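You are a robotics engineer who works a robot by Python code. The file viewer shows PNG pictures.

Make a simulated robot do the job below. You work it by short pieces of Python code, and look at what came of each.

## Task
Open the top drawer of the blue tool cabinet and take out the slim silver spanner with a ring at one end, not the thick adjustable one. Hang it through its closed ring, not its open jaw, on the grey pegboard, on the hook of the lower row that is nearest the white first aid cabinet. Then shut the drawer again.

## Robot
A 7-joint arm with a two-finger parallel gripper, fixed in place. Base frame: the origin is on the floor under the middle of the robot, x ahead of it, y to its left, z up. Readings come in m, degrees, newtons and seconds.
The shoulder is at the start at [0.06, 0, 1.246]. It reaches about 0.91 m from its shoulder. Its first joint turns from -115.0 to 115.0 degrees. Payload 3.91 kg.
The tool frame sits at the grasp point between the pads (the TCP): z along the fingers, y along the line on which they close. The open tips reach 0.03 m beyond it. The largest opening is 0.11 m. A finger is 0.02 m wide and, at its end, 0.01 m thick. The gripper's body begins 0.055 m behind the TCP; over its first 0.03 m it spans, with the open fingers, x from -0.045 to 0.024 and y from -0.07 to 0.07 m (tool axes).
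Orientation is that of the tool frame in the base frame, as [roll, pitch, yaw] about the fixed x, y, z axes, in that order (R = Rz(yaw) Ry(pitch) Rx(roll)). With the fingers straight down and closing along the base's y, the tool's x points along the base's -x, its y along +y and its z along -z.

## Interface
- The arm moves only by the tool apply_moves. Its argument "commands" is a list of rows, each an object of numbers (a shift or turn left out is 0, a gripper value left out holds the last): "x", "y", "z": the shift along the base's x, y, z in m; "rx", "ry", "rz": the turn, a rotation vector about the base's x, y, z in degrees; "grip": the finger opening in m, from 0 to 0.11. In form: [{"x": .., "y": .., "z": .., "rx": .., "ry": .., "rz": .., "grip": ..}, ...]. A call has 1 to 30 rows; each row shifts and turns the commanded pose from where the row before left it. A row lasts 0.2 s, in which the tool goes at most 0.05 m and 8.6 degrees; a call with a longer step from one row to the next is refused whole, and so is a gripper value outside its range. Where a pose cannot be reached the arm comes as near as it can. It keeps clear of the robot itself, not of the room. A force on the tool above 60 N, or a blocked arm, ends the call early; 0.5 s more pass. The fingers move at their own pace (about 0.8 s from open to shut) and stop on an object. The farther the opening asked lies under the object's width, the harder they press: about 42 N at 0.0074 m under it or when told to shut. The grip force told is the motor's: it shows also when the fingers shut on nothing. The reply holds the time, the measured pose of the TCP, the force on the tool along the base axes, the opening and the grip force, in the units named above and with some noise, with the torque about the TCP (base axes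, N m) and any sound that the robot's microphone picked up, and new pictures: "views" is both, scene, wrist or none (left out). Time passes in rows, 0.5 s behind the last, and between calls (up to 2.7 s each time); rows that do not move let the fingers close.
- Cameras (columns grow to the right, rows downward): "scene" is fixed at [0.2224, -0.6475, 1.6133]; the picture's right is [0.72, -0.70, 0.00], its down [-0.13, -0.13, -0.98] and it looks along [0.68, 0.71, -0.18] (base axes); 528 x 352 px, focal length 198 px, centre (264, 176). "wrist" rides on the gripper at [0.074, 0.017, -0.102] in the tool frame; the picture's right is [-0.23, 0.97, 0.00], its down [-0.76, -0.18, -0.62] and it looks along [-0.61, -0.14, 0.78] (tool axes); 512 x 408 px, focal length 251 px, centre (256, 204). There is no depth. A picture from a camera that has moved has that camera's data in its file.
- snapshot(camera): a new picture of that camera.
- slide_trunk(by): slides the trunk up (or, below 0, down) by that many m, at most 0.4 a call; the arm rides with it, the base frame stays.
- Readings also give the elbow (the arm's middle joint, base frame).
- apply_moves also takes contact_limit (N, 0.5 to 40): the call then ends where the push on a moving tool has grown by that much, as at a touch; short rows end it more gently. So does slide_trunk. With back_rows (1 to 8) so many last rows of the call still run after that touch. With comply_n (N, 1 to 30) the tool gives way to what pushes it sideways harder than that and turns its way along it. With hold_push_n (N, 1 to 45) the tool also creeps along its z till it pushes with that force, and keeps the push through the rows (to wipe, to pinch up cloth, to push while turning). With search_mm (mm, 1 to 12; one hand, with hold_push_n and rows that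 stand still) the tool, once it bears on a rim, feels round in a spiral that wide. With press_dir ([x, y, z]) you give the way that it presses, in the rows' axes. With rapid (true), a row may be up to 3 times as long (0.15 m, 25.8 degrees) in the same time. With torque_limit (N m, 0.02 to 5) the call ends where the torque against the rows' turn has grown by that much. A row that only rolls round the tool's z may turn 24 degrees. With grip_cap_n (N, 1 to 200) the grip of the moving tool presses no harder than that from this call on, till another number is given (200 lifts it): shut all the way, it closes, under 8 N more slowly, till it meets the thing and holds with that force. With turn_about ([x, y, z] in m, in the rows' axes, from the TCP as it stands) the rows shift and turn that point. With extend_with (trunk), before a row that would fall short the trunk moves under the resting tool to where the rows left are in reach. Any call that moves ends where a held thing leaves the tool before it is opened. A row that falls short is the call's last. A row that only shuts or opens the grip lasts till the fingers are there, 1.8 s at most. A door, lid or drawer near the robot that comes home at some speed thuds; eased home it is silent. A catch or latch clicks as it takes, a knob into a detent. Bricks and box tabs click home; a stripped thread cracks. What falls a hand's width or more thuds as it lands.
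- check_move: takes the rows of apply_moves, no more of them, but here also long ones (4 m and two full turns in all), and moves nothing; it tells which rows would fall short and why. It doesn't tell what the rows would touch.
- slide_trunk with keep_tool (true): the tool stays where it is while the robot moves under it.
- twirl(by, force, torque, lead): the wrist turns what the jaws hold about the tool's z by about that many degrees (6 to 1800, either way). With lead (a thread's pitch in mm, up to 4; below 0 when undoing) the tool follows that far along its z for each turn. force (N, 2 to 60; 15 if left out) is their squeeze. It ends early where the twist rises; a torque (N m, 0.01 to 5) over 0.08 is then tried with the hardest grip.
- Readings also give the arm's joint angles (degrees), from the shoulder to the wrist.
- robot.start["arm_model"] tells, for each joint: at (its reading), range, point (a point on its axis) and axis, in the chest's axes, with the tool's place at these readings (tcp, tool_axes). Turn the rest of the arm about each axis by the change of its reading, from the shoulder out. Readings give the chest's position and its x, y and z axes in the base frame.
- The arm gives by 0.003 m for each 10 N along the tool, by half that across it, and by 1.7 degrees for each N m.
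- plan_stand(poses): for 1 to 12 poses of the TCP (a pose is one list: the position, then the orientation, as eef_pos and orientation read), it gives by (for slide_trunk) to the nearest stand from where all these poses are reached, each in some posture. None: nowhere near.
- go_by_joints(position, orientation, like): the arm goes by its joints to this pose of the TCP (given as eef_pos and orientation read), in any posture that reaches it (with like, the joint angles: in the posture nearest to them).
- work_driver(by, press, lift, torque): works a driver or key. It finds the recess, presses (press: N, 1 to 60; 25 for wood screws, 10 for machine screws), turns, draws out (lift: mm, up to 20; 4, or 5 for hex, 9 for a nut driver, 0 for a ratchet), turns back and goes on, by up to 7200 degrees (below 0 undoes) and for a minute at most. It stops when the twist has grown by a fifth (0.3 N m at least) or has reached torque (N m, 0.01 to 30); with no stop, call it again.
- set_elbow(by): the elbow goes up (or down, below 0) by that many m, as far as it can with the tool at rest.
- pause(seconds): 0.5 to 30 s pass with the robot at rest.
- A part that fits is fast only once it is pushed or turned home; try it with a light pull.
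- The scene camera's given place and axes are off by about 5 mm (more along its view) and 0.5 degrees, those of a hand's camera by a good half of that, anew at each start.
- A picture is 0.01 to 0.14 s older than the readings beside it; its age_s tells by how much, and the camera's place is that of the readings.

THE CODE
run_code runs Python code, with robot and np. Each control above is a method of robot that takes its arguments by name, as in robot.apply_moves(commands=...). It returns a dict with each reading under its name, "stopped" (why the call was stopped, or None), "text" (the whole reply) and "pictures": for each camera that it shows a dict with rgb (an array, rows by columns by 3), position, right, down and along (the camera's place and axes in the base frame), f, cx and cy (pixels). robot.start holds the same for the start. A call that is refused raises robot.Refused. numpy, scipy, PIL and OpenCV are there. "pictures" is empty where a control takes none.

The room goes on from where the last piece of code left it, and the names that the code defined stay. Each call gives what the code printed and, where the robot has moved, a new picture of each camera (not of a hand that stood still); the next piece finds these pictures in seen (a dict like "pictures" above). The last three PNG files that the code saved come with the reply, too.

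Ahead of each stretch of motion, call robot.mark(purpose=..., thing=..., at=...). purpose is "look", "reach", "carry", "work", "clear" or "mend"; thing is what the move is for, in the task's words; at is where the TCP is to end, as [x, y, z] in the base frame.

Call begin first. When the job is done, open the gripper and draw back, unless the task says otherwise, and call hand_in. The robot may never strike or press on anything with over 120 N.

Request:
begin()

```text
The code runs in /workdir/runs/start0.
time_s: 0.0
eef_pos: [0.2712, 0.3334, 1.5715]
orientation: [180.0, 0.0, -179.9]
wrist_force: [-0.5, -0.9, -0.4]
moment: [0.0, 0.01, 0.02]
grip_width: 0.1101
grasp_force: 0.2
joint angles: [-67.3, 13.6, -14.7, 52.4, 3.7, 114.4, 54.5]
elbow: [0.1202, 0.1111, 1.6161]
trunk travel left (down, up): [-0.831, 0.159]
chest position: [0.0005, 0.0004, 1.246]
chest axes: [[1.0, 0.0, -0.0001], [0.0, 1.0, -0.0001], [0.0001, 0.0001, 1.0]]
at 0 s; pictures: scene, wrist
```

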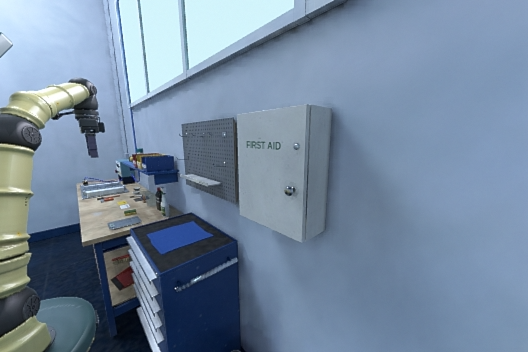

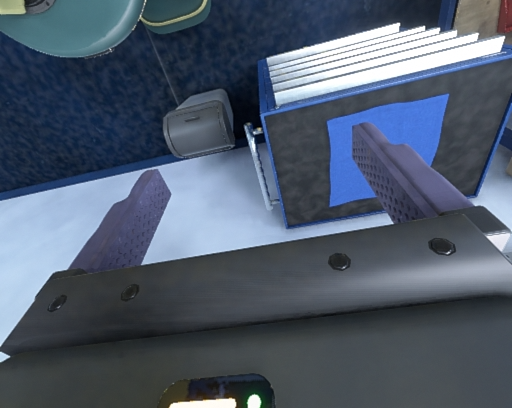

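```python
import numpy as np, cv2, os
from PIL import Image
from scipy.spatial.transform import Rotation as Rot
S=robot.start
print(S.keys())
for k,v in S.items():
    if k not in('pictures',): print(k,v)
for c,p in S['pictures'].items():
    print(c,{k:v for k,v in p.items() if k!='rgb'})
def crop(p,box,scale,name):
    im=Image.fromarray(p['rgb']).crop(box)
    im=im.resize((int(im.width*scale),int(im.height*scale)),Image.BICUBIC)
    im.save(name)
crop(S['pictures']['scene'],(100,90,340,352),4,'a.png')
crop(S['pictures']['scene'],(165,105,255,215),10,'b.png')
crop(S['pictures']['wrist'],(200,0,512,250),4,'c.png')
```

```text
dict_keys(['stopped', 'text', 'time_s', 'eef_pos', 'orientation', 'wrist_force', 'moment', 'grip_width', 'grasp_force', 'joint angles', 'elbow', 'trunk travel left (down, up)', 'chest position', 'chest axes', 'pictures', 'arm_model'])
stopped None
text time_s: 0.0
eef_pos: [0.2712, 0.3334, 1.5715]
orientation: [180.0, 0.0, -179.9]
wrist_force: [-0.5, -0.9, -0.4]
moment: [0.0, 0.01, 0.02]
grip_width: 0.1101
grasp_force: 0.2
joint angles: [-67.3, 13.6, -14.7, 52.4, 3.7, 114.4, 54.5]
elbow: [0.1202, 0.1111, 1.6161]
trunk travel left (down, up): [-0.831, 0.159]
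chest position: [0.0005, 0.0004, 1.246]
chest axes: [[1.0, 0.0, -0.0001], [0.0, 1.0, -0.0001], [0.0001, 0.0001, 1.0]]
time_s 0.0
eef_pos [0.2712, 0.3334, 1.5715]
orientation [180.0, 0.0, -179.9]
wrist_force [-0.5, -0.9, -0.4]
moment [0.0, 0.01, 0.02]
grip_width 0.1101
grasp_force 0.2
joint angles [-67.3, 13.6, -14.7, 52.4, 3.7, 114.4, 54.5]
elbow [0.1202, 0.1111, 1.6161]
trunk travel left (down, up) [-0.831, 0.159]
chest position [0.0005, 0.0004, 1.246]
chest axes [[1.0, 0.0, -0.0001], [0.0, 1.0, -0.0001], [0.0001, 0.0001, 1.0]]
arm_model {'at': [-67.27, 13.57, -14.7, 52.44, 3.72, 114.35, 54.47], 'range': [[-112.0, 112.0], [-18.0, 155.0], [-147.0, 147.0], [2.0, 147.0], [-164.0, 164.0], [-115.0, 115.0], [-172.0, 172.0]], 'point': [[0.0599, -0.0001, -0.0998], [0.0599, -0.0001, 0.0002], [0.0704, 0.0251, 0.1135], [0.1175, 0.1128, 0.3694], [0.1592, 0.1755, 0.4446], [0.2712, 0.3326, 0.532], [0.2713, 0.3326, 0.462]], 'axis': [[0.0001, 0.0001, -1.0], [-0.9223, 0.3865, -0.0001], [0.0906, 0.2163, 0.9721], [-0.7968, 0.6013, -0.0596], [0.5288, 0.7416, 0.4127], [-0.8141, 0.5807, -0.0004], [0.0006, 0.0001, -1.0]], 'slides': [False, False, False, False, False, False, False], 'tcp': [0.2713, 0.3327, 0.327], 'tool_axes': [[-1.0, -0.0005, -0.0006], [-0.0005, 1.0, 0.0001], [0.0006, 0.0001, -1.0]]}
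scene {'position': array([ 0.2224, -0.6475,  1.6133]), 'right': array([ 0.7185, -0.6956,  0.    ]), 'down': array([-0.1254, -0.1295, -0.9836]), 'along': array([ 0.6842,  0.7067, -0.1803]), 'f': 198.0, 'cx': 264.0, 'cy': 176.0, 'age_s': 0.069}
wrist {'position': array([0.1996, 0.3497, 1.6743]), 'right': array([ 2.276e-01,  9.738e-01, -5.000e-04]), 'down': array([ 0.76  , -0.1773,  0.6253]), 'along': array([ 0.6088, -0.1427, -0.7804]), 'f': 251.0, 'cx': 256.0, 'cy': 204.0, 'age_s': 0.027}
at 0 s; pictures: a.png, b.png, c.png
```

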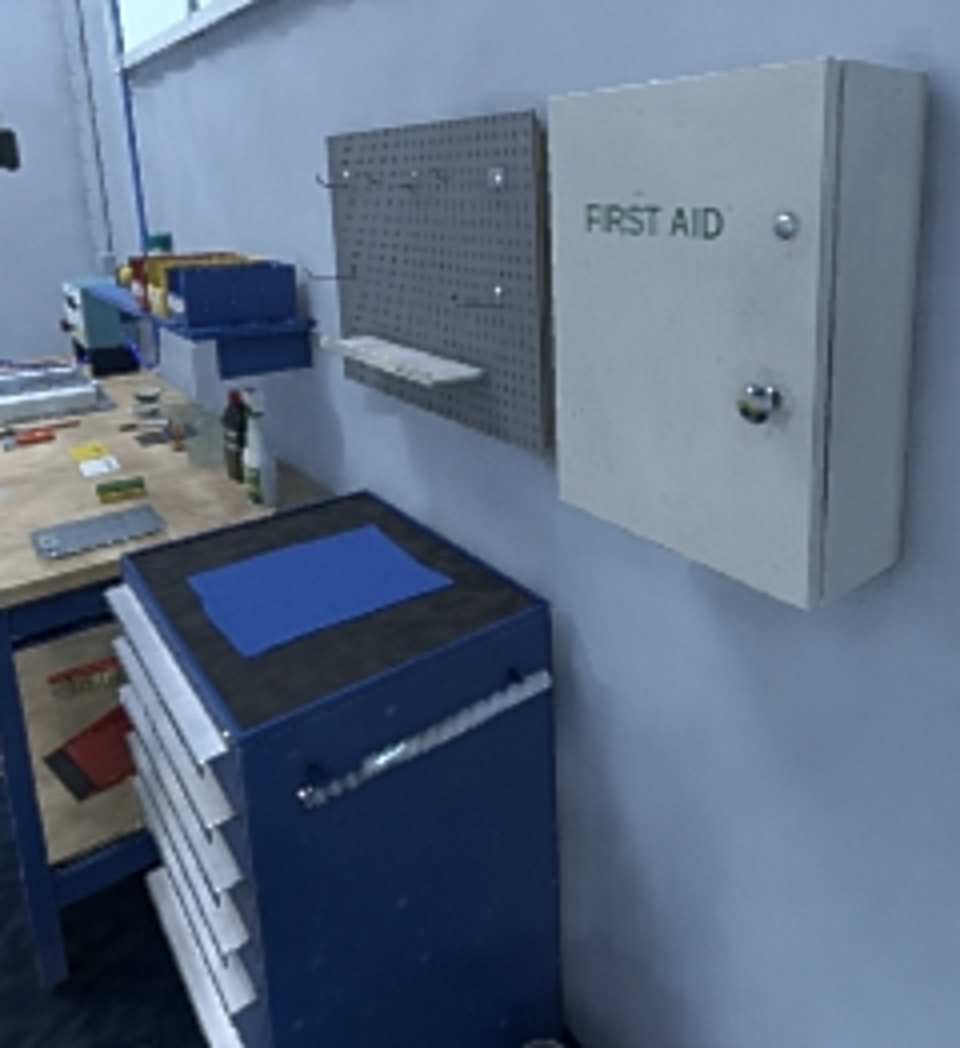

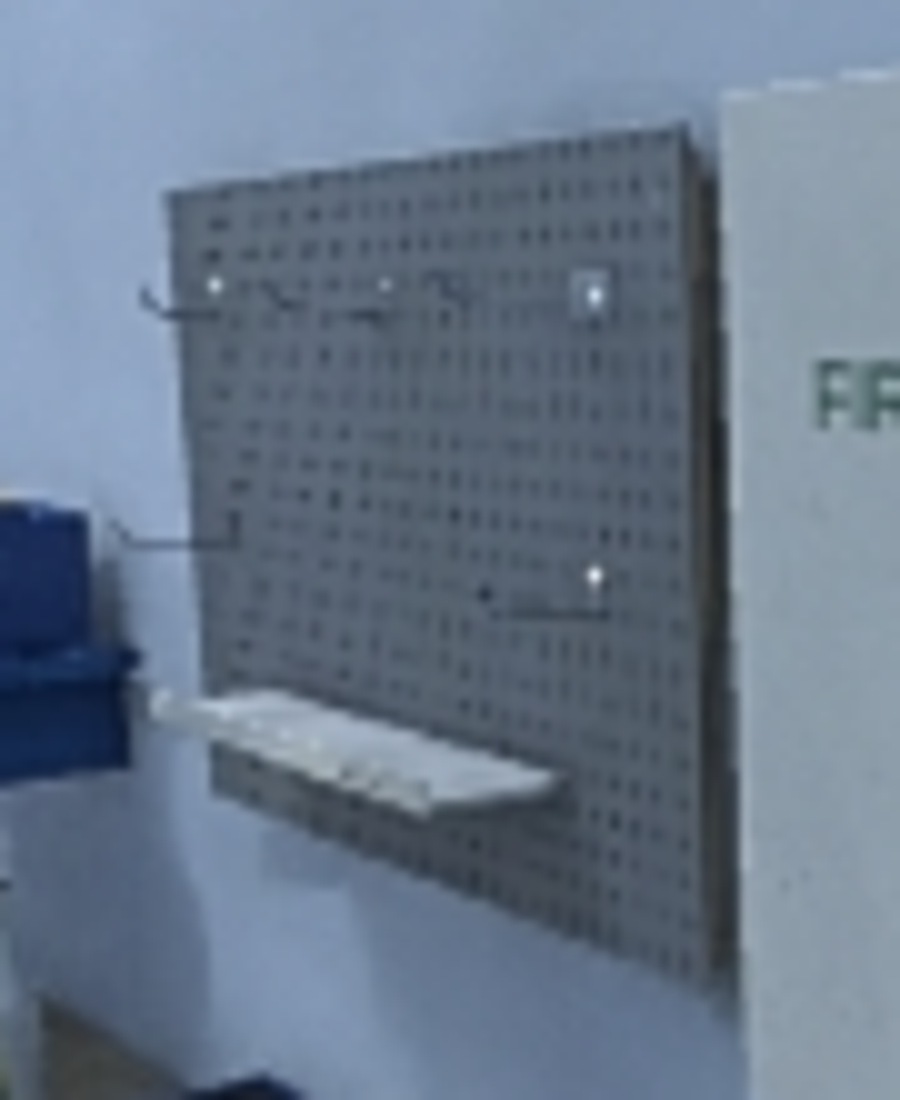

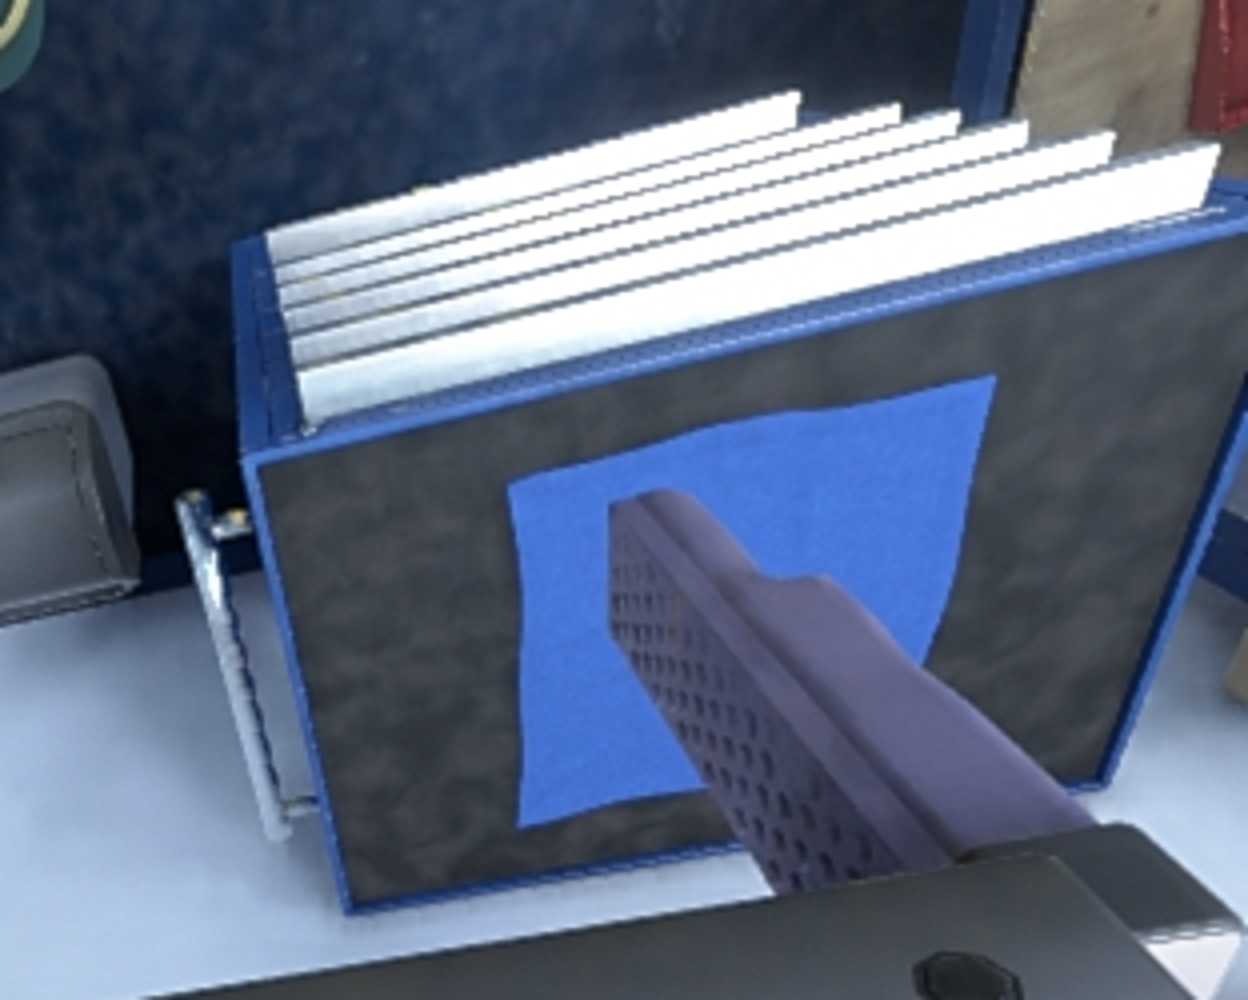

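```python
np.set_printoptions(precision=4,suppress=True)
def ray(p,u,v):
    d=np.array(p['along'])+np.array(p['right'])*(u-p['cx'])/p['f']+np.array(p['down'])*(v-p['cy'])/p['f']
    return np.array(p['position']),d/np.linalg.norm(d)
def tri(*obs):
    A=np.zeros((3,3));b=np.zeros(3);rs=[]
    for p,u,v in obs:
        o,d=ray(p,u,v);M=np.eye(3)-np.outer(d,d);A+=M;b+=M@o;rs.append((o,M))
    X=np.linalg.solve(A,b)
    return X,[round(float(np.linalg.norm(M@(X-o))),4) for o,M in rs]
def proj(p,X):
    d=np.array(X)-p['position'];z=d@p['along']
    return np.array([p['cx']+p['f']*(d@p['right'])/z,p['cy']+p['f']*(d@p['down'])/z])
def onplane(p,u,v,ax,val):
    o,d=ray(p,u,v);t=(val-o[ax])/d[ax];return o+t*d
s0=S['pictures']['scene'];w0=S['pictures']['wrist']
A=lambda x,y:(s0,100+x/4,90+y/4)
C=lambda x,y:(w0,200+x/4,y/4)
for n,a,c in [('FR',(243,735),(245,458)),('BR',(549,601),(347,913)),('BL',(366,491),(1108,785)),('cloth FR',(247,657),(508,484)),('cloth FL',(188,578),(996,376)),('cloth BR',(455,582),(518,828)),('h1 R',(200,765),(300,372)),('h1 L',(106,592),(1219,143)),('h1 R in',(228,750),(305,420)),('bar',(303,797),(190,497))]:
    print(n,*tri(A(*a),C(*c)))
```

```text
FR [0.4482 0.3083 0.9772] [0.0101, 0.0101]
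BR [0.9035 0.3094 0.976 ] [0.0109, 0.0109]
BL [0.9076 0.9895 0.9713] [0.0126, 0.0126]
cloth FR [0.5085 0.4859 0.9744] [0.009, 0.009]
cloth FL [0.5111 0.8055 0.9751] [0.0117, 0.0117]
cloth BR [0.8335 0.4778 0.9729] [0.0097, 0.0097]
h1 R [0.4117 0.3563 0.9315] [0.008, 0.008]
h1 L [0.4106 0.9266 0.9416] [0.0121, 0.0121]
h1 R in [0.4431 0.3538 0.9365] [0.0079, 0.0079]
bar [0.4937 0.2547 0.8993] [0.0089, 0.0089]
at 0 s; pictures: none, as the robot has not moved
```

```python
def avg(cam,n=8):
    ps=[robot.snapshot(camera=cam)['pictures'][cam] for _ in range(n)]
    p=dict(ps[-1]);p['rgb']=np.clip(np.mean([q['rgb'].astype(float) for q in ps],0)+.5,0,255).astype(np.uint8)
    for k in('position','right','down','along'):p[k]=np.mean([q[k] for q in ps],0)
    return p
s0=avg('scene',10);w0=avg('wrist',6)
def crop(p,box,scale,name,gain=1,gamma=1,off=0):
    a=p['rgb'].astype(float);a=np.clip((a-off)*gain,0,255);a=(255*(a/255)**gamma).astype(np.uint8)
    im=Image.fromarray(a).crop(box)
    im=im.resize((int(im.width*scale),int(im.height*scale)),Image.LANCZOS)
    im.save(name)
crop(s0,(120,225,190,325),12,'a.png',gamma=.8)
crop(s0,(170,110,245,210),12,'b.png',gain=2,off=30)
crop(w0,(250,45,330,125),12,'c.png')
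print(w0['position'],w0['along'])
```

```text
[0.1996 0.3497 1.6743] [ 0.6088 -0.1427 -0.7804]
at 0 s; pictures: a.png, b.png, c.png
```

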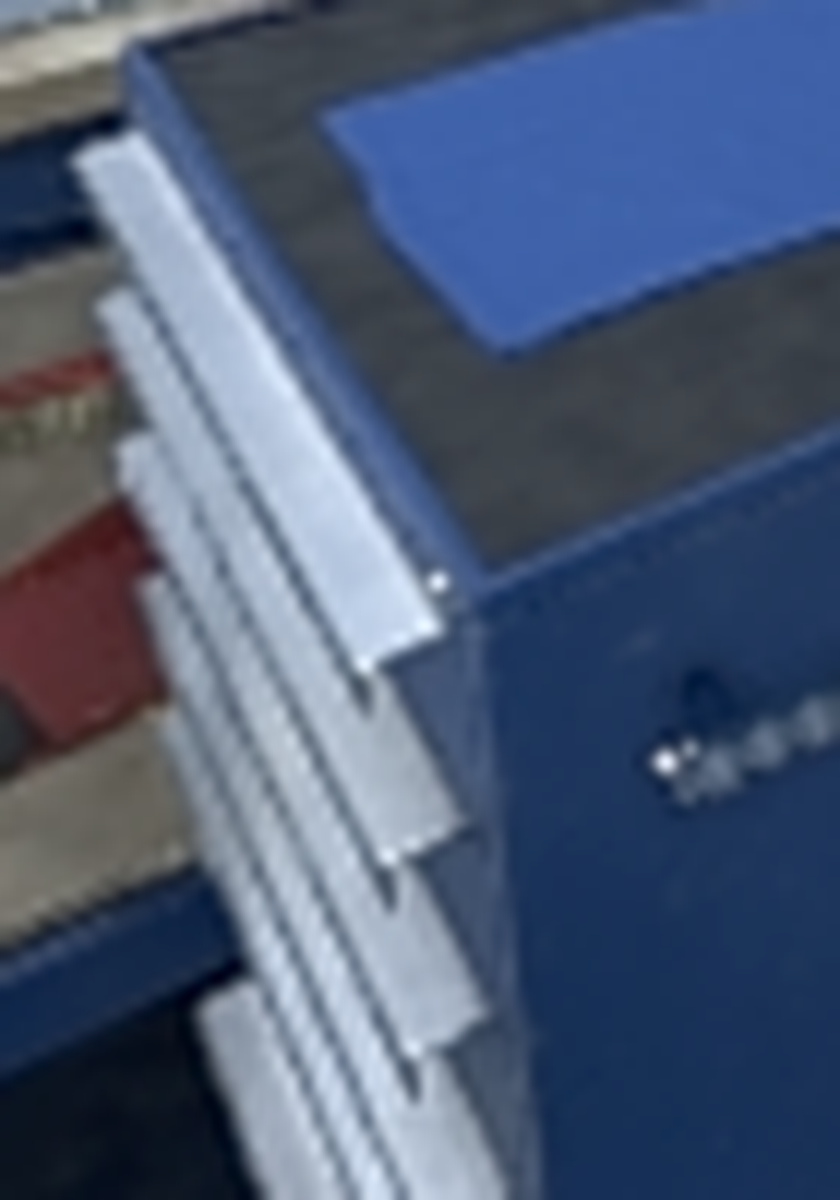

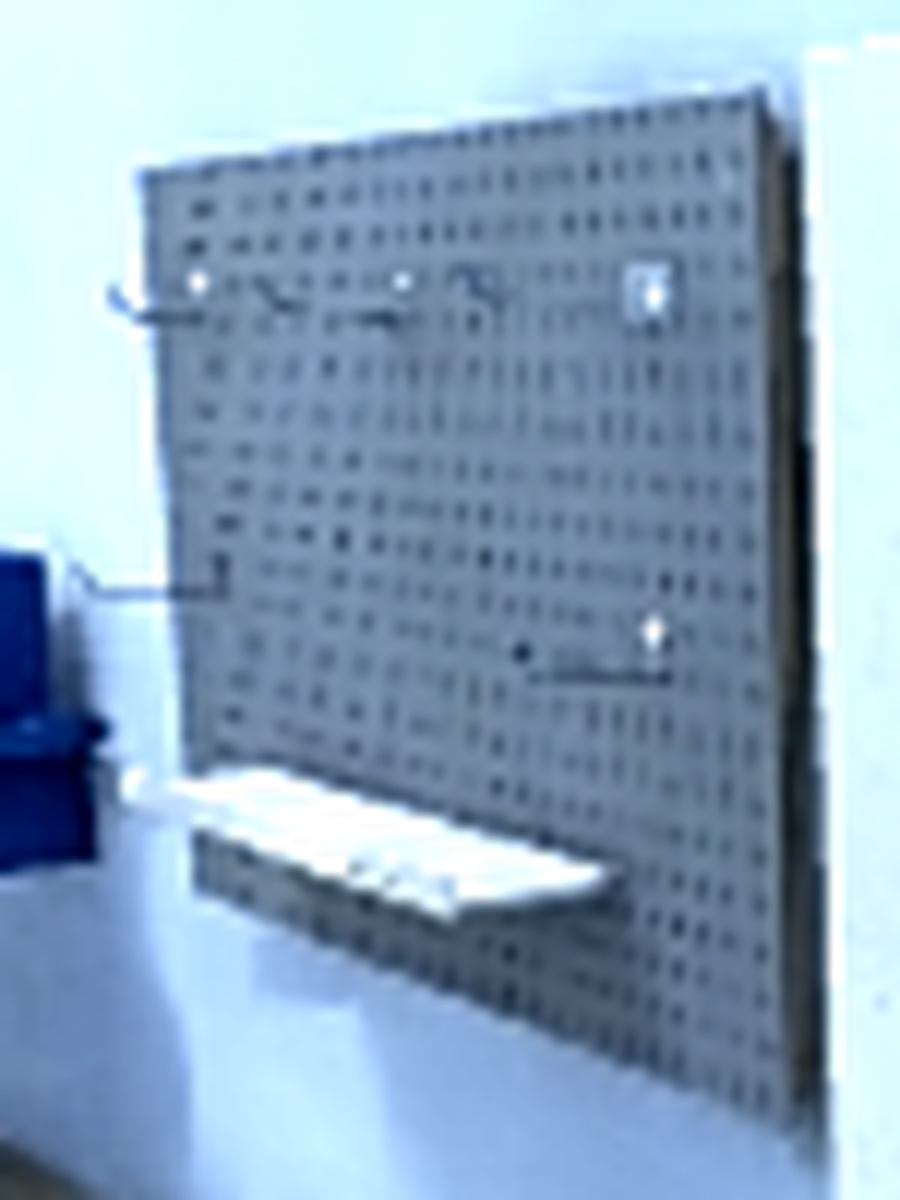

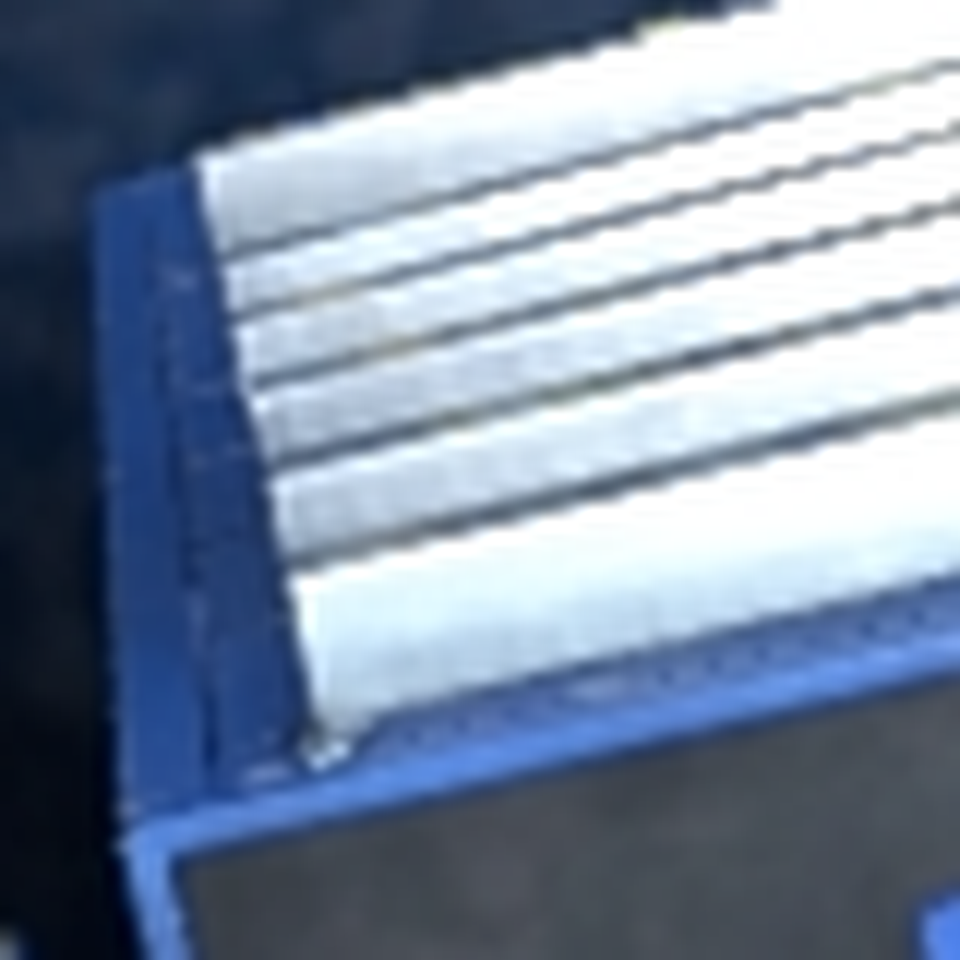

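```python
from scipy.optimize import least_squares
AM=S['arm_model'];Q0=np.array(AM['at']);PT=np.array(AM['point']);AX=np.array(AM['axis']);AX/=np.linalg.norm(AX,axis=1)[:,None]
RNG=np.array(AM['range']);T0=np.array(AM['tcp']);R0=np.array(AM['tool_axes']).T
def fk(q,cz=1.246,pts=False):
    R=np.eye(3);t=np.zeros(3);P=[]
    for i in range(7):
        P.append(R@PT[i]+t)
        Ri=Rot.from_rotvec(AX[i]*np.radians(q[i]-Q0[i])).as_matrix()
        t=t+R@(PT[i]-Ri@PT[i]);R=R@Ri
    c=np.array([0,0,cz])
    if pts:return np.array(P)+c
    return R@T0+t+c,R@R0
def ik(p,R,q0,cz=1.246,w=1e-4):
    def f(q):
        a,B=fk(q,cz);return np.r_[a-p,0.2*Rot.from_matrix(B@R.T).as_rotvec(),w*np.radians(q-q0)]
    r=least_squares(f,np.clip(q0,RNG[:,0]+.1,RNG[:,1]-.1),bounds=(RNG[:,0],RNG[:,1]))
    return r.x,np.linalg.norm(r.fun[:6])
def Rzy(z,y):
    z=np.array(z,float);z/=np.linalg.norm(z);y=np.array(y,float);y-=z*(y@z);y/=np.linalg.norm(y)
    return np.c_[np.cross(y,z),y,z]
def eul(R):return Rot.from_matrix(R).as_euler('xyz',degrees=True)
def Rof(r):return Rot.from_euler('xyz',r['orientation'],degrees=True).as_matrix()
print(fk(Q0),np.linalg.norm(PT[3]-PT[1]),np.linalg.norm(PT[5]-PT[3]))
Ah=lambda x,y:(120+x/12,225+y/12)
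for n,uv in [('h1 front',(362,668)),('h1 lip',(368,718)),('h1 back',(443,632)),('h2 front',(388,862)),('h2 lip',(394,910)),('h3',(414,1052))]:
    print(n,onplane(s0,*Ah(*uv),1,0.355),onplane(s0,*Ah(*uv),0,0.411))
B=lambda x,y:(170+x/12,110+y/12)
for X in(0.90,0.92):
  for n,uv in [('hook root',(668,678)),('hook top',(655,632)),('board TR',(765,92)),('board BR',(785,1125)),('board TL',(140,172)),('board BL',(195,888)),('up hook',(655,295))]:
    print(X,n,onplane(s0,*B(*uv),0,X))
  y=onplane(s0,*B(668,678),0,X)[1]
  print('bend',onplane(s0,*B(535,678),1,y),'tip',onplane(s0,*B(520,652),1,y))
for uv in [(322,235),(331,108)]: print('aid',onplane(s0,*uv,0,0.93))
```

```text
(array([0.2713, 0.3327, 1.573 ]), array([[-1.    , -0.0005,  0.0006],
       [-0.0005,  1.    ,  0.0001],
       [-0.0006,  0.0001, -1.    ]])) 0.39034959971799643 0.3136470787365953
h1 front [0.4202 0.355  0.9371] [0.411  0.3084 0.9685]
h1 lip [0.4203 0.355  0.9141] [0.411  0.3081 0.9468]
h1 back [0.4505 0.355  0.9373] [0.411  0.1815 1.0543]
h2 front [0.4214 0.355  0.8461] [0.411  0.3027 0.8862]
h2 lip [0.4215 0.355  0.8232] [0.411 0.302 0.865]
h3 [0.4228 0.355  0.7537] [0.411  0.296  0.8042]
0.9 hook root [0.9    0.3946 1.4496]
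0.9 hook top [0.9    0.4052 1.4727]
0.9 board TR [0.9    0.2958 1.7346]
0.9 board BR [0.9    0.3022 1.2303]
0.9 board TL [0.9    1.0212 1.737 ]
0.9 board BL [0.9    1.016  1.2377]
0.9 up hook [0.9    0.3942 1.6437]
bend [0.823  0.3946 1.4568] tip [0.8154 0.3946 1.4704]
0.92 hook root [0.92   0.4254 1.4448]
0.92 hook top [0.92   0.4363 1.4685]
0.92 board TR [0.92   0.3237 1.7382]
0.92 board BR [0.92   0.3303 1.219 ]
0.92 board TL [0.92   1.0704 1.7407]
0.92 board BL [0.92   1.0651 1.2266]
0.92 up hook [0.92   0.4249 1.6446]
bend [0.8407 0.4254 1.4522] tip [0.8329 0.4254 1.4662]
aid [ 0.93   -0.2642  1.2226]
aid [ 0.93   -0.2714  1.7281]
at 0 s; pictures: none, as the robot has not moved
```

```python
def rows_to(p0,R0_,p1,R1,grip=None,step=0.04,ang=7.0,n=None,ease=False):
    dp=np.array(p1)-np.array(p0);rv=Rot.from_matrix(R1@R0_.T).as_rotvec(degrees=True)
    if n is None:n=max(1,int(np.ceil(max(np.linalg.norm(dp)/step,np.linalg.norm(rv)/ang))))
    rows=[]
    for i in range(n):
        r=dict(x=dp[0]/n,y=dp[1]/n,z=dp[2]/n,rx=rv[0]/n,ry=rv[1]/n,rz=rv[2]/n)
        r={k:float(v) for k,v in r.items()}
        if grip is not None:r['grip']=grip
        rows.append(r)
    return rows
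def simpath(q,poses,cz=1.246,n=12):
    out=[]
    for p1,R1 in poses:
        p0,Ra=fk(q,cz);rv=Rot.from_matrix(R1@Ra.T).as_rotvec();worst=0
        for i in range(1,n+1):
            q,e=ik(p0+(np.array(p1)-p0)*i/n,Rot.from_rotvec(rv*i/n).as_matrix()@Ra,q,cz);worst=max(worst,e)
        out.append((q.round(0),round(worst,4),fk(q,cz,True)[3].round(2)))
    return out
pS=np.array(S['eef_pos']);RS=Rof(S)
for cz in(1.246,1.1):
 for yaw in(15,30):
  for sg in(1,-1):
    z=[np.cos(np.radians(yaw)),np.sin(np.radians(yaw)),0];Rg=Rzy(z,[0,0,sg])
    print(cz,yaw,sg)
    for o in simpath(Q0,[([0.30,0.58,0.93],Rg),([0.405,0.6,0.925],Rg),([0.08,0.6,0.925],Rg)],cz):print('   ',*o)
    if cz>1.2:
        rows=rows_to(pS,RS,[0.30,0.58,0.93],Rg,n=1)+rows_to([0.30,0.58,0.93],Rg,[0.405,0.6,0.925],Rg,n=1)+[dict(x=-0.33)]
        print(robot.check_move(commands=rows)['text'])
```

```text
1.246 15 1
    [-105.   96.  -33.   71.  102.  -59.   73.] 0.0562 [-0.02  0.38  1.18]
    [-92. 100. -37.  57.  99. -54.  69.] 0.0 [0.07 0.38 1.15]
    [-112.   96.   -9.   54.  101.  -87.   59.] 0.0 [-0.08  0.36  1.17]
would fall short: row 1, 2, 3 (row 1: joint 7 at its end (1 is at the shoulder); short by 0.353 m and 58.0 degrees; another posture of the arm reaches the last pose; with extend_with the robot looks for a place from which the rows are in reach)
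1.246 15 -1
    [-100.   93.  -24.   71.  -87.   66.   74.] 0.0 [0.01 0.38 1.19]
    [-88.  98. -28.  57. -91.  60.  69.] 0.0 [0.09 0.38 1.16]
    [-109.   95.   -3.   54.  -85.   90.   59.] 0.0 [-0.07  0.36  1.17]
every row is in reach
1.246 30 1
    [-107.   95.  -36.   83.   80.  -54.   96.] 0.0 [-0.03  0.37  1.18]
    [-95.  99. -42.  71.  74. -49.  96.] 0.0 [0.05 0.38 1.16]
    [-112.   90.   -7.   72.   84.  -81.   73.] 0.0 [-0.08  0.36  1.21]
would fall short: row 1 (row 1: the arm would meet the robot's body; short by 0.356 m and 54.0 degrees; another posture of the arm reaches the last pose; with extend_with the robot looks for a place from which the rows are in reach)
1.246 30 -1
    [-100.   91.  -26.   83. -108.   64.   93.] 0.0 [0.01 0.38 1.21]
    [ -89.   95.  -30.   71. -115.   57.   92.] 0.0 [0.08 0.38 1.18]
    [-109.   90.   -2.   72. -100.   85.   72.] 0.0 [-0.06  0.37  1.21]
every row is in reach
1.1 15 1
    [-112.  140. -137.   89.   83.   53.  146.] 0.0946 [-0.02  0.26  0.82]
    [ -99.  135. -137.   78.   84.   43.  148.] 0.0 [0.04 0.29 0.84]
    [-112.  117. -147.   31.   60.   96.  172.] 0.0804 [-0.06  0.34  0.95]
1.1 15 -1
    [-99.  72. -22.  89. -95.  67.  72.] 0.0 [0.01 0.38 1.19]
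    [ -89.   76.  -25.   78. -101.   59.   70.] 0.0 [0.08 0.38 1.16]
    [-108.   74.    1.   75.  -88.   92.   59.] 0.0 [-0.06  0.37  1.17]
1.1 30 1
    [-110.   76.  -40.  100.   69.  -52.   96.] 0.0453 [-0.05  0.37  1.17]
    [-98.  80. -43.  89.  61. -47.  99.] 0.0 [0.03 0.39 1.14]
    [-112.   69.   -6.   90.   82.  -81.   71.] 0.0 [-0.08  0.35  1.2 ]
1.1 30 -1
    [ -98.   69.  -21.  100. -118.   67.   89.] 0.0 [0.02 0.37 1.21]
    [ -88.   73.  -26.   89. -126.   59.   90.] 0.0 [0.09 0.38 1.18]
    [-106.   69.    3.   90. -103.   88.   69.] 0.0 [-0.04  0.36  1.2 ]
at 0 s; pictures: scene, wrist
```

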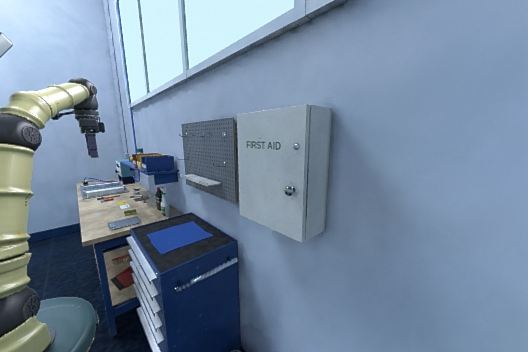

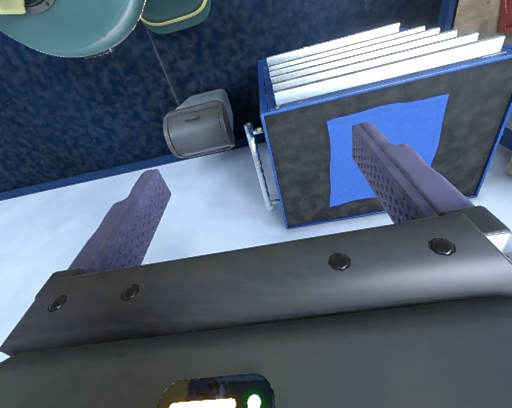

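```python
from scipy.interpolate import PchipInterpolator
from scipy.spatial.transform import Slerp,RotationSpline
cmd={'p':pS.copy(),'R':RS.copy()}
last=S
def path(wps,grip=None,step=0.045,ang=7.5,start=None,smooth=0.0,ease=True):
    """rows along waypoints [(p,R),...] from the commanded pose, corners rounded, eased ends"""
    p0,Ra=(cmd['p'],cmd['R']) if start is None else start
    Ps=[np.array(p0,float)]+[np.array(w[0],float) for w in wps];Rs=[Ra]+[w[1] for w in wps]
    cost=lambda a,b,A_,B_:max(np.linalg.norm(b-a)/step,np.degrees(Rot.from_matrix(B_@A_.T).magnitude())/ang,1e-6)
    s=np.r_[0,np.cumsum([cost(Ps[i],Ps[i+1],Rs[i],Rs[i+1]) for i in range(len(wps))])]
    u=np.linspace(0,s[-1],401)
    P=PchipInterpolator(s,np.array(Ps))(u) if len(wps)>1 else np.array([Ps[0]+(Ps[1]-Ps[0])*t/s[-1] for t in u])
    sl=Slerp(s,Rot.from_matrix(np.array(Rs)));RR=sl(np.clip(u,0,s[-1])).as_matrix()
    c=np.r_[0,np.cumsum([cost(P[i],P[i+1],RR[i],RR[i+1]) for i in range(400)])]
    n=int(np.ceil(c[-1]))
    wts=np.ones(max(n,1))
    if ease and c[-1]>0.6:
        n=max(int(np.ceil(c[-1]+1.9)),3);wts=np.ones(n)
        if n>=5:wts[[0,-1]]=.35;wts[[1,-2]]=.7
        else:wts[[0,-1]]=.5
    cc=np.r_[0,np.cumsum(wts)]/wts.sum()*c[-1];uu=np.clip(np.interp(cc,c,u),0,s[-1])
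    Pk=np.array([np.interp(uu,u,P[:,j]) for j in range(3)]).T;Rk=sl(uu).as_matrix()
    rows=[]
    for i in range(len(uu)-1):
        d=Pk[i+1]-Pk[i];rv=Rot.from_matrix(Rk[i+1]@Rk[i].T).as_rotvec(degrees=True)
        r=dict(zip(('x','y','z','rx','ry','rz'),[round(float(v),6) for v in(*d,*rv)]))
        if grip is not None:r['grip']=grip
        rows.append(r)
    return rows
def short(r):
    print('stopped:',r['stopped']);print(r['text'])
def go(rows,**kw):
    global last
    r=robot.apply_moves(commands=rows,**kw);last=r
    if r['stopped'] is None and 'comply_n' not in kw and 'hold_push_n' not in kw:
        for w in rows:
            cmd['p']=cmd['p']+np.array([w.get(k,0) for k in 'xyz'])
            cmd['R']=Rot.from_rotvec([w.get(k,0) for k in('rx','ry','rz')],degrees=True).as_matrix()@cmd['R']
    else: cmd['p']=np.array(r['eef_pos']);cmd['R']=Rof(r)
    short(r);print('cmd',cmd['p'],eul(cmd['R']));return r
yaw=np.radians(18);zg=np.array([np.cos(yaw),np.sin(yaw),0]);Rg=Rzy(zg,[0,0,-1])
pg=np.array([0.405,0.61,0.926]);pre=pg-0.11*zg
rows=path([(pre,Rg)],grip=0.062)
print(len(rows),robot.check_move(commands=rows)['text'])
robot.mark(purpose='reach',thing='handle of the top drawer of the blue tool cabinet',at=pg.tolist())
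r=go(rows)
w1=avg('wrist',3);crop(w1,(0,0,512,408),2.5,'a.png')
```

```text
20 every row is in reach
stopped: None
time_s: 4.5
eef_pos: [0.3003, 0.5777, 0.927]
orientation: [-90.3, 0.1, -72.1]
wrist_force: [0.7, 0.2, 0.3]
moment: [0.0, -0.01, 0.01]
grip_width: 0.0621
grasp_force: 0.0
joint angles: [-100.7, 92.6, -25.3, 74.1, -90.2, 63.9, 78.4]
elbow: [0.0046, 0.3852, 1.1944]
joints allow a turn about the tool's z of: [90.0, -250.0]
trunk travel left (down, up): [-0.831, 0.159]
chest position: [0.0004, 0.0004, 1.2462]
chest axes: [[1.0, 0.0, -0.0001], [0.0, 1.0, -0.0001], [0.0001, 0.0001, 1.0]]
cmd [0.3004 0.576  0.926 ] [-90.   0. -72.]
at 4 s; pictures: scene, wrist, a.png
```

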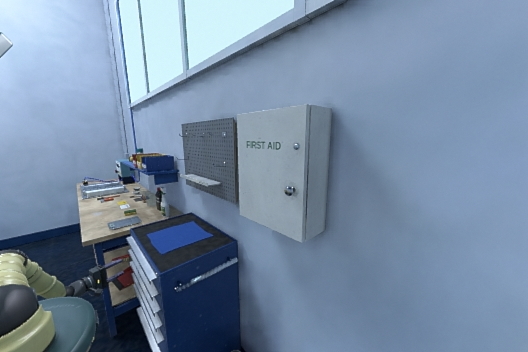

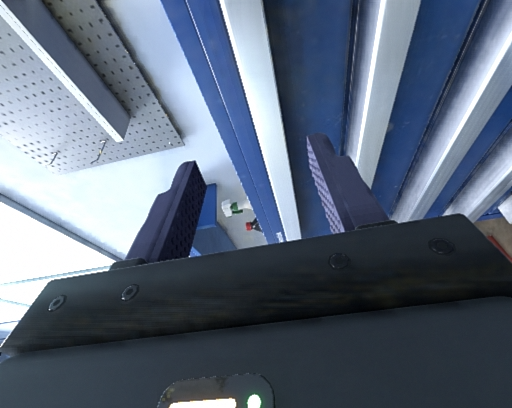

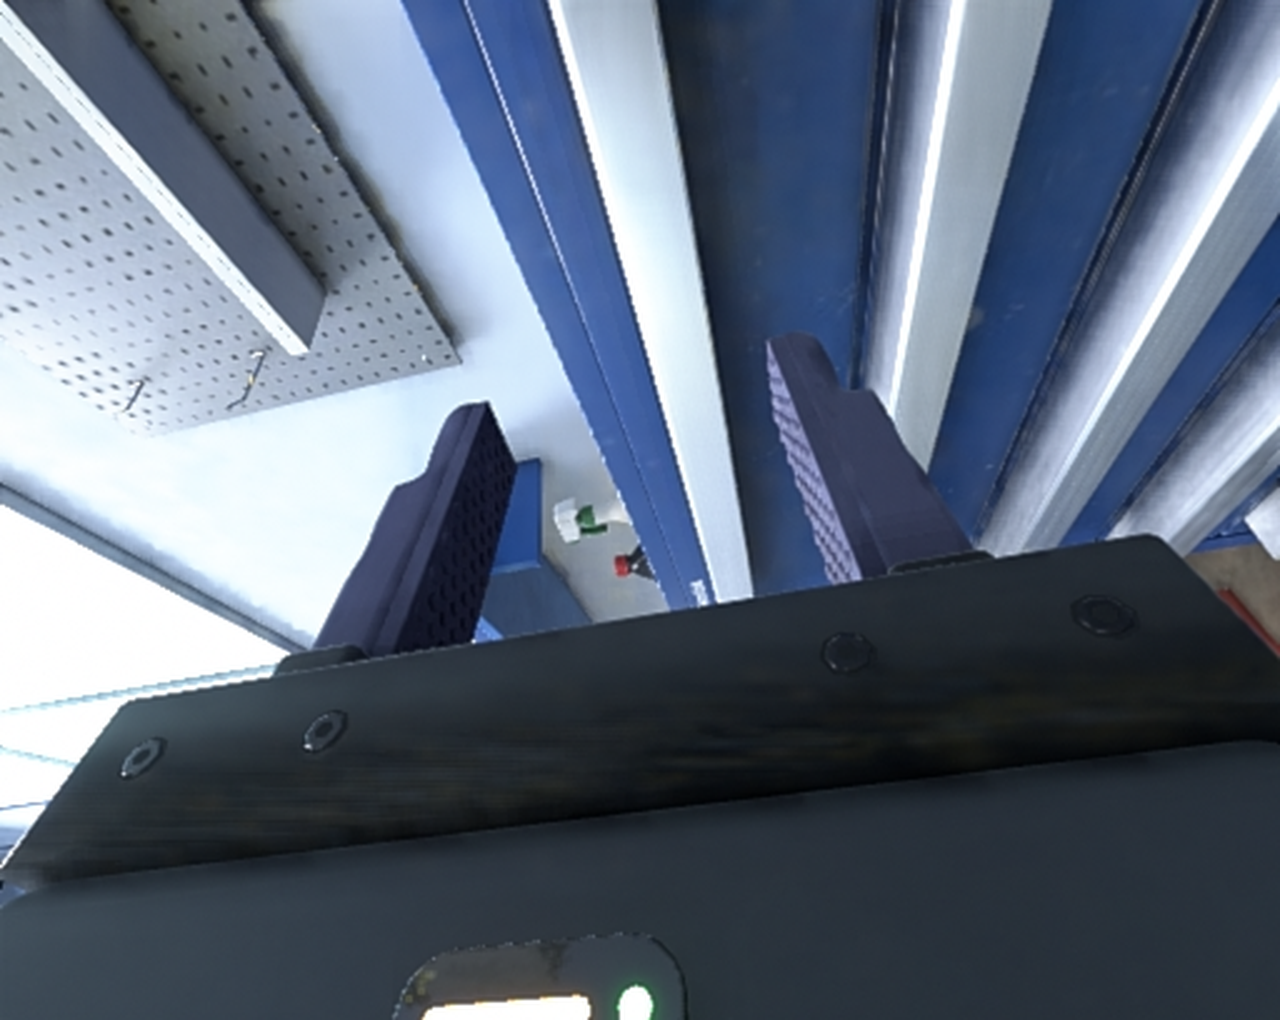

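```python
D=lambda x,y:(x/2.5,y/2.5)
print(w1['position'])
for X in(0.40,0.41,0.42):
    print('X',X)
    for n,uvs in [('top',[(550,5),(706,595)]),('lipbot',[(657,5),(752,590)]),('h2top',[(958,5),(895,410)]),('h2bot',[(1052,5),(932,460)])]:
        print('  ',n,[onplane(w1,*D(*uv),0,X) for uv in uvs])
for Z in (0.93,0.94):
    print('w0 front edge',Z,onplane(w0,250+292/12,45+578/12,2,Z),onplane(w0,200+1219/4,146/4,2,Z),'back',onplane(w0,250+400/12,45+712/12,2,Z))
print('cab top edge',[onplane(w1,*D(*uv),0,0.448) for uv in[(400,3),(668,605)]])
print('board BL',tri((w1,*D(461,362)),(s0,*B(195,888))))
print('board TL',tri((w1,*D(140,436)),(s0,*B(140,172))))
print('hook L tip',tri((w1,*D(228,408)),(s0,*B(75,570))))
print('shelf',tri((w1,*D(300,354)),(s0,*B(120,780))))
```

```text
[0.2267 0.4746 0.9095]
X 0.4
   top [array([0.4   , 0.5247, 0.9282]), array([0.4   , 0.8345, 0.9337])]
   lipbot [array([0.4   , 0.5304, 0.9048]), array([0.4   , 0.8381, 0.905 ])]
   h2top [array([0.4   , 0.5473, 0.8364]), array([0.4   , 0.6898, 0.8347])]
   h2bot [array([0.4   , 0.5527, 0.8143]), array([0.4   , 0.7316, 0.8132])]
X 0.41
   top [array([0.41  , 0.5276, 0.9292]), array([0.41  , 0.8553, 0.9351])]
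   lipbot [array([0.41  , 0.5336, 0.9045]), array([0.41  , 0.8591, 0.9047])]
   h2top [array([0.41  , 0.5514, 0.8322]), array([0.41  , 0.7022, 0.8303])]
   h2bot [array([0.41  , 0.5572, 0.8088]), array([0.41  , 0.7464, 0.8076])]
X 0.42
   top [array([0.42  , 0.5305, 0.9303]), array([0.42  , 0.876 , 0.9365])]
   lipbot [array([0.42  , 0.5369, 0.9043]), array([0.42  , 0.8801, 0.9045])]
   h2top [array([0.42  , 0.5556, 0.828 ]), array([0.42  , 0.7146, 0.826 ])]
   h2bot [array([0.42  , 0.5617, 0.8033]), array([0.42  , 0.7612, 0.802 ])]
w0 front edge 0.93 [0.4038 0.3544 0.93  ] [0.4028 0.934  0.93  ] back [0.4397 0.3741 0.93  ]
w0 front edge 0.94 [0.401  0.3544 0.94  ] [0.4001 0.9262 0.94  ] back [0.4364 0.3738 0.94  ]
cab top edge [array([0.448 , 0.5281, 0.9739]), array([0.448 , 0.9411, 0.9728])]
board BL (array([0.9032, 1.0243, 1.236 ]), [0.0002, 0.0002])
board TL (array([0.894 , 1.0143, 1.738 ]), [0.0034, 0.0034])
hook L tip (array([0.7964, 0.9232, 1.4801]), [0.0036, 0.0036])
shelf (array([0.7978, 0.8756, 1.3484]), [0.0022, 0.0022])
at 4 s; pictures: none, as the robot has not moved
```

```python
pg=np.array([0.397,0.607,0.9165])
robot.mark(purpose='reach',thing='handle of the top drawer of the blue tool cabinet',at=pg.tolist())
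rows=path([(pg,Rg)],grip=0.062,step=0.03)+[dict(grip=0.0)]
r=go(rows)
w2=avg('wrist',2);crop(w2,(0,0,512,408),2.5,'a.png')
```

```text
stopped: None
time_s: 6.8
eef_pos: [0.3979, 0.6072, 0.915]
orientation: [-89.8, 0.1, -72.2]
wrist_force: [1.8, -1.4, -0.1]
moment: [-0.05, 0.03, 0.03]
grip_width: 0.0236
grasp_force: 41.8
joint angles: [-89.3, 98.7, -29.1, 57.1, -92.4, 58.5, 71.4]
elbow: [0.0826, 0.3777, 1.1564]
joints allow a turn about the tool's z of: [100.0, -240.0]
trunk travel left (down, up): [-0.831, 0.159]
chest position: [0.0005, 0.0005, 1.2462]
chest axes: [[1.0, 0.0, -0.0001], [0.0, 1.0, -0.0001], [0.0001, 0.0001, 1.0]]
cmd [0.397  0.607  0.9165] [-90.   0. -72.]
at 7 s; pictures: scene, wrist, a.png
```

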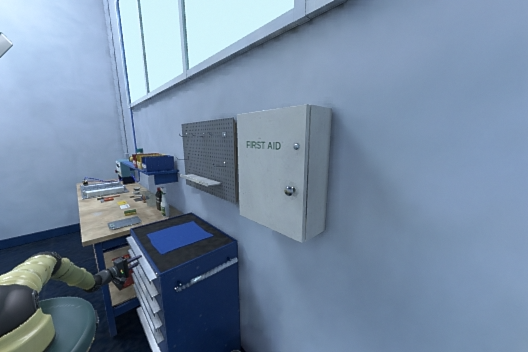

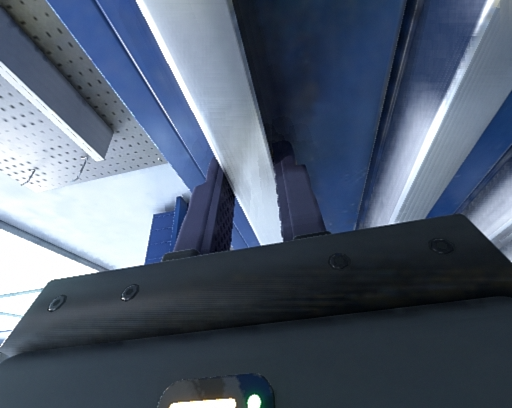

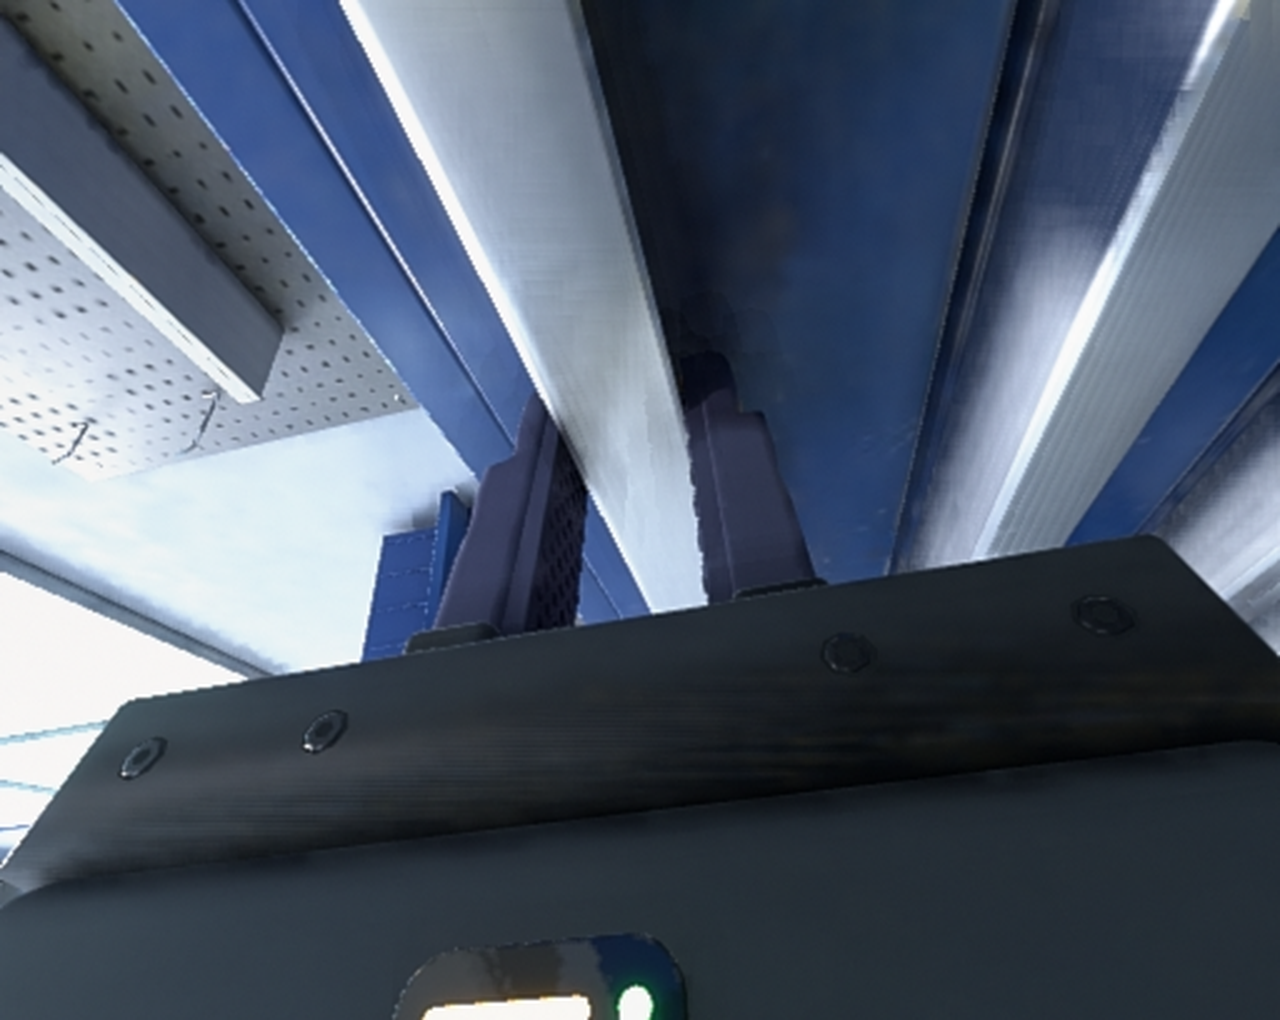

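```python
pe=cmd['p']+[-0.25,0,0]
robot.mark(purpose='work',thing='top drawer of the blue tool cabinet',at=pe.tolist())
rows=path([(pe,cmd['R'])],step=0.018)
print(len(rows),robot.check_move(commands=rows)['text'])
r=go(rows,comply_n=10)
s3=avg('scene',8);crop(s3,(60,215,200,320),9,'a.png',gamma=.8)
```

```text
16 every row is in reach
stopped: stopped in row 14: the arm was blocked (upper arm on the robot's body); the commanded pose is now the measured one
time_s: 10.1
eef_pos: [0.1976, 0.6067, 0.9158]
orientation: [-89.9, -0.1, -72.5]
wrist_force: [-0.4, -0.2, -0.3]
moment: [0.19, -0.1, 0.14]
grip_width: 0.0236
grasp_force: 42.2
joint angles: [-107.1, 95.6, -20.6, 62.1, -80.5, 71.8, 66.2]
elbow: [-0.0434, 0.371, 1.1737]
joints allow a turn about the tool's z of: [0.0, -230.0]
the upper arm leant on something, up to 44 N
trunk travel left (down, up): [-0.831, 0.159]
chest position: [0.0, 0.0005, 1.2462]
chest axes: [[1.0, 0.0, 0.0002], [0.0, 1.0, -0.0001], [-0.0002, 0.0001, 1.0]]
hardest press of base, trunk or arm so far: 43 N
stops so far: 1
stopped in row 14: the arm was blocked (upper arm on the robot's body); the commanded pose is now the measured one
cmd [0.1976 0.6067 0.9158] [-89.9  -0.1 -72.5]
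at 10 s; hardest press of base, trunk or arm so far: 43 N; pictures: scene, wrist, a.png
```

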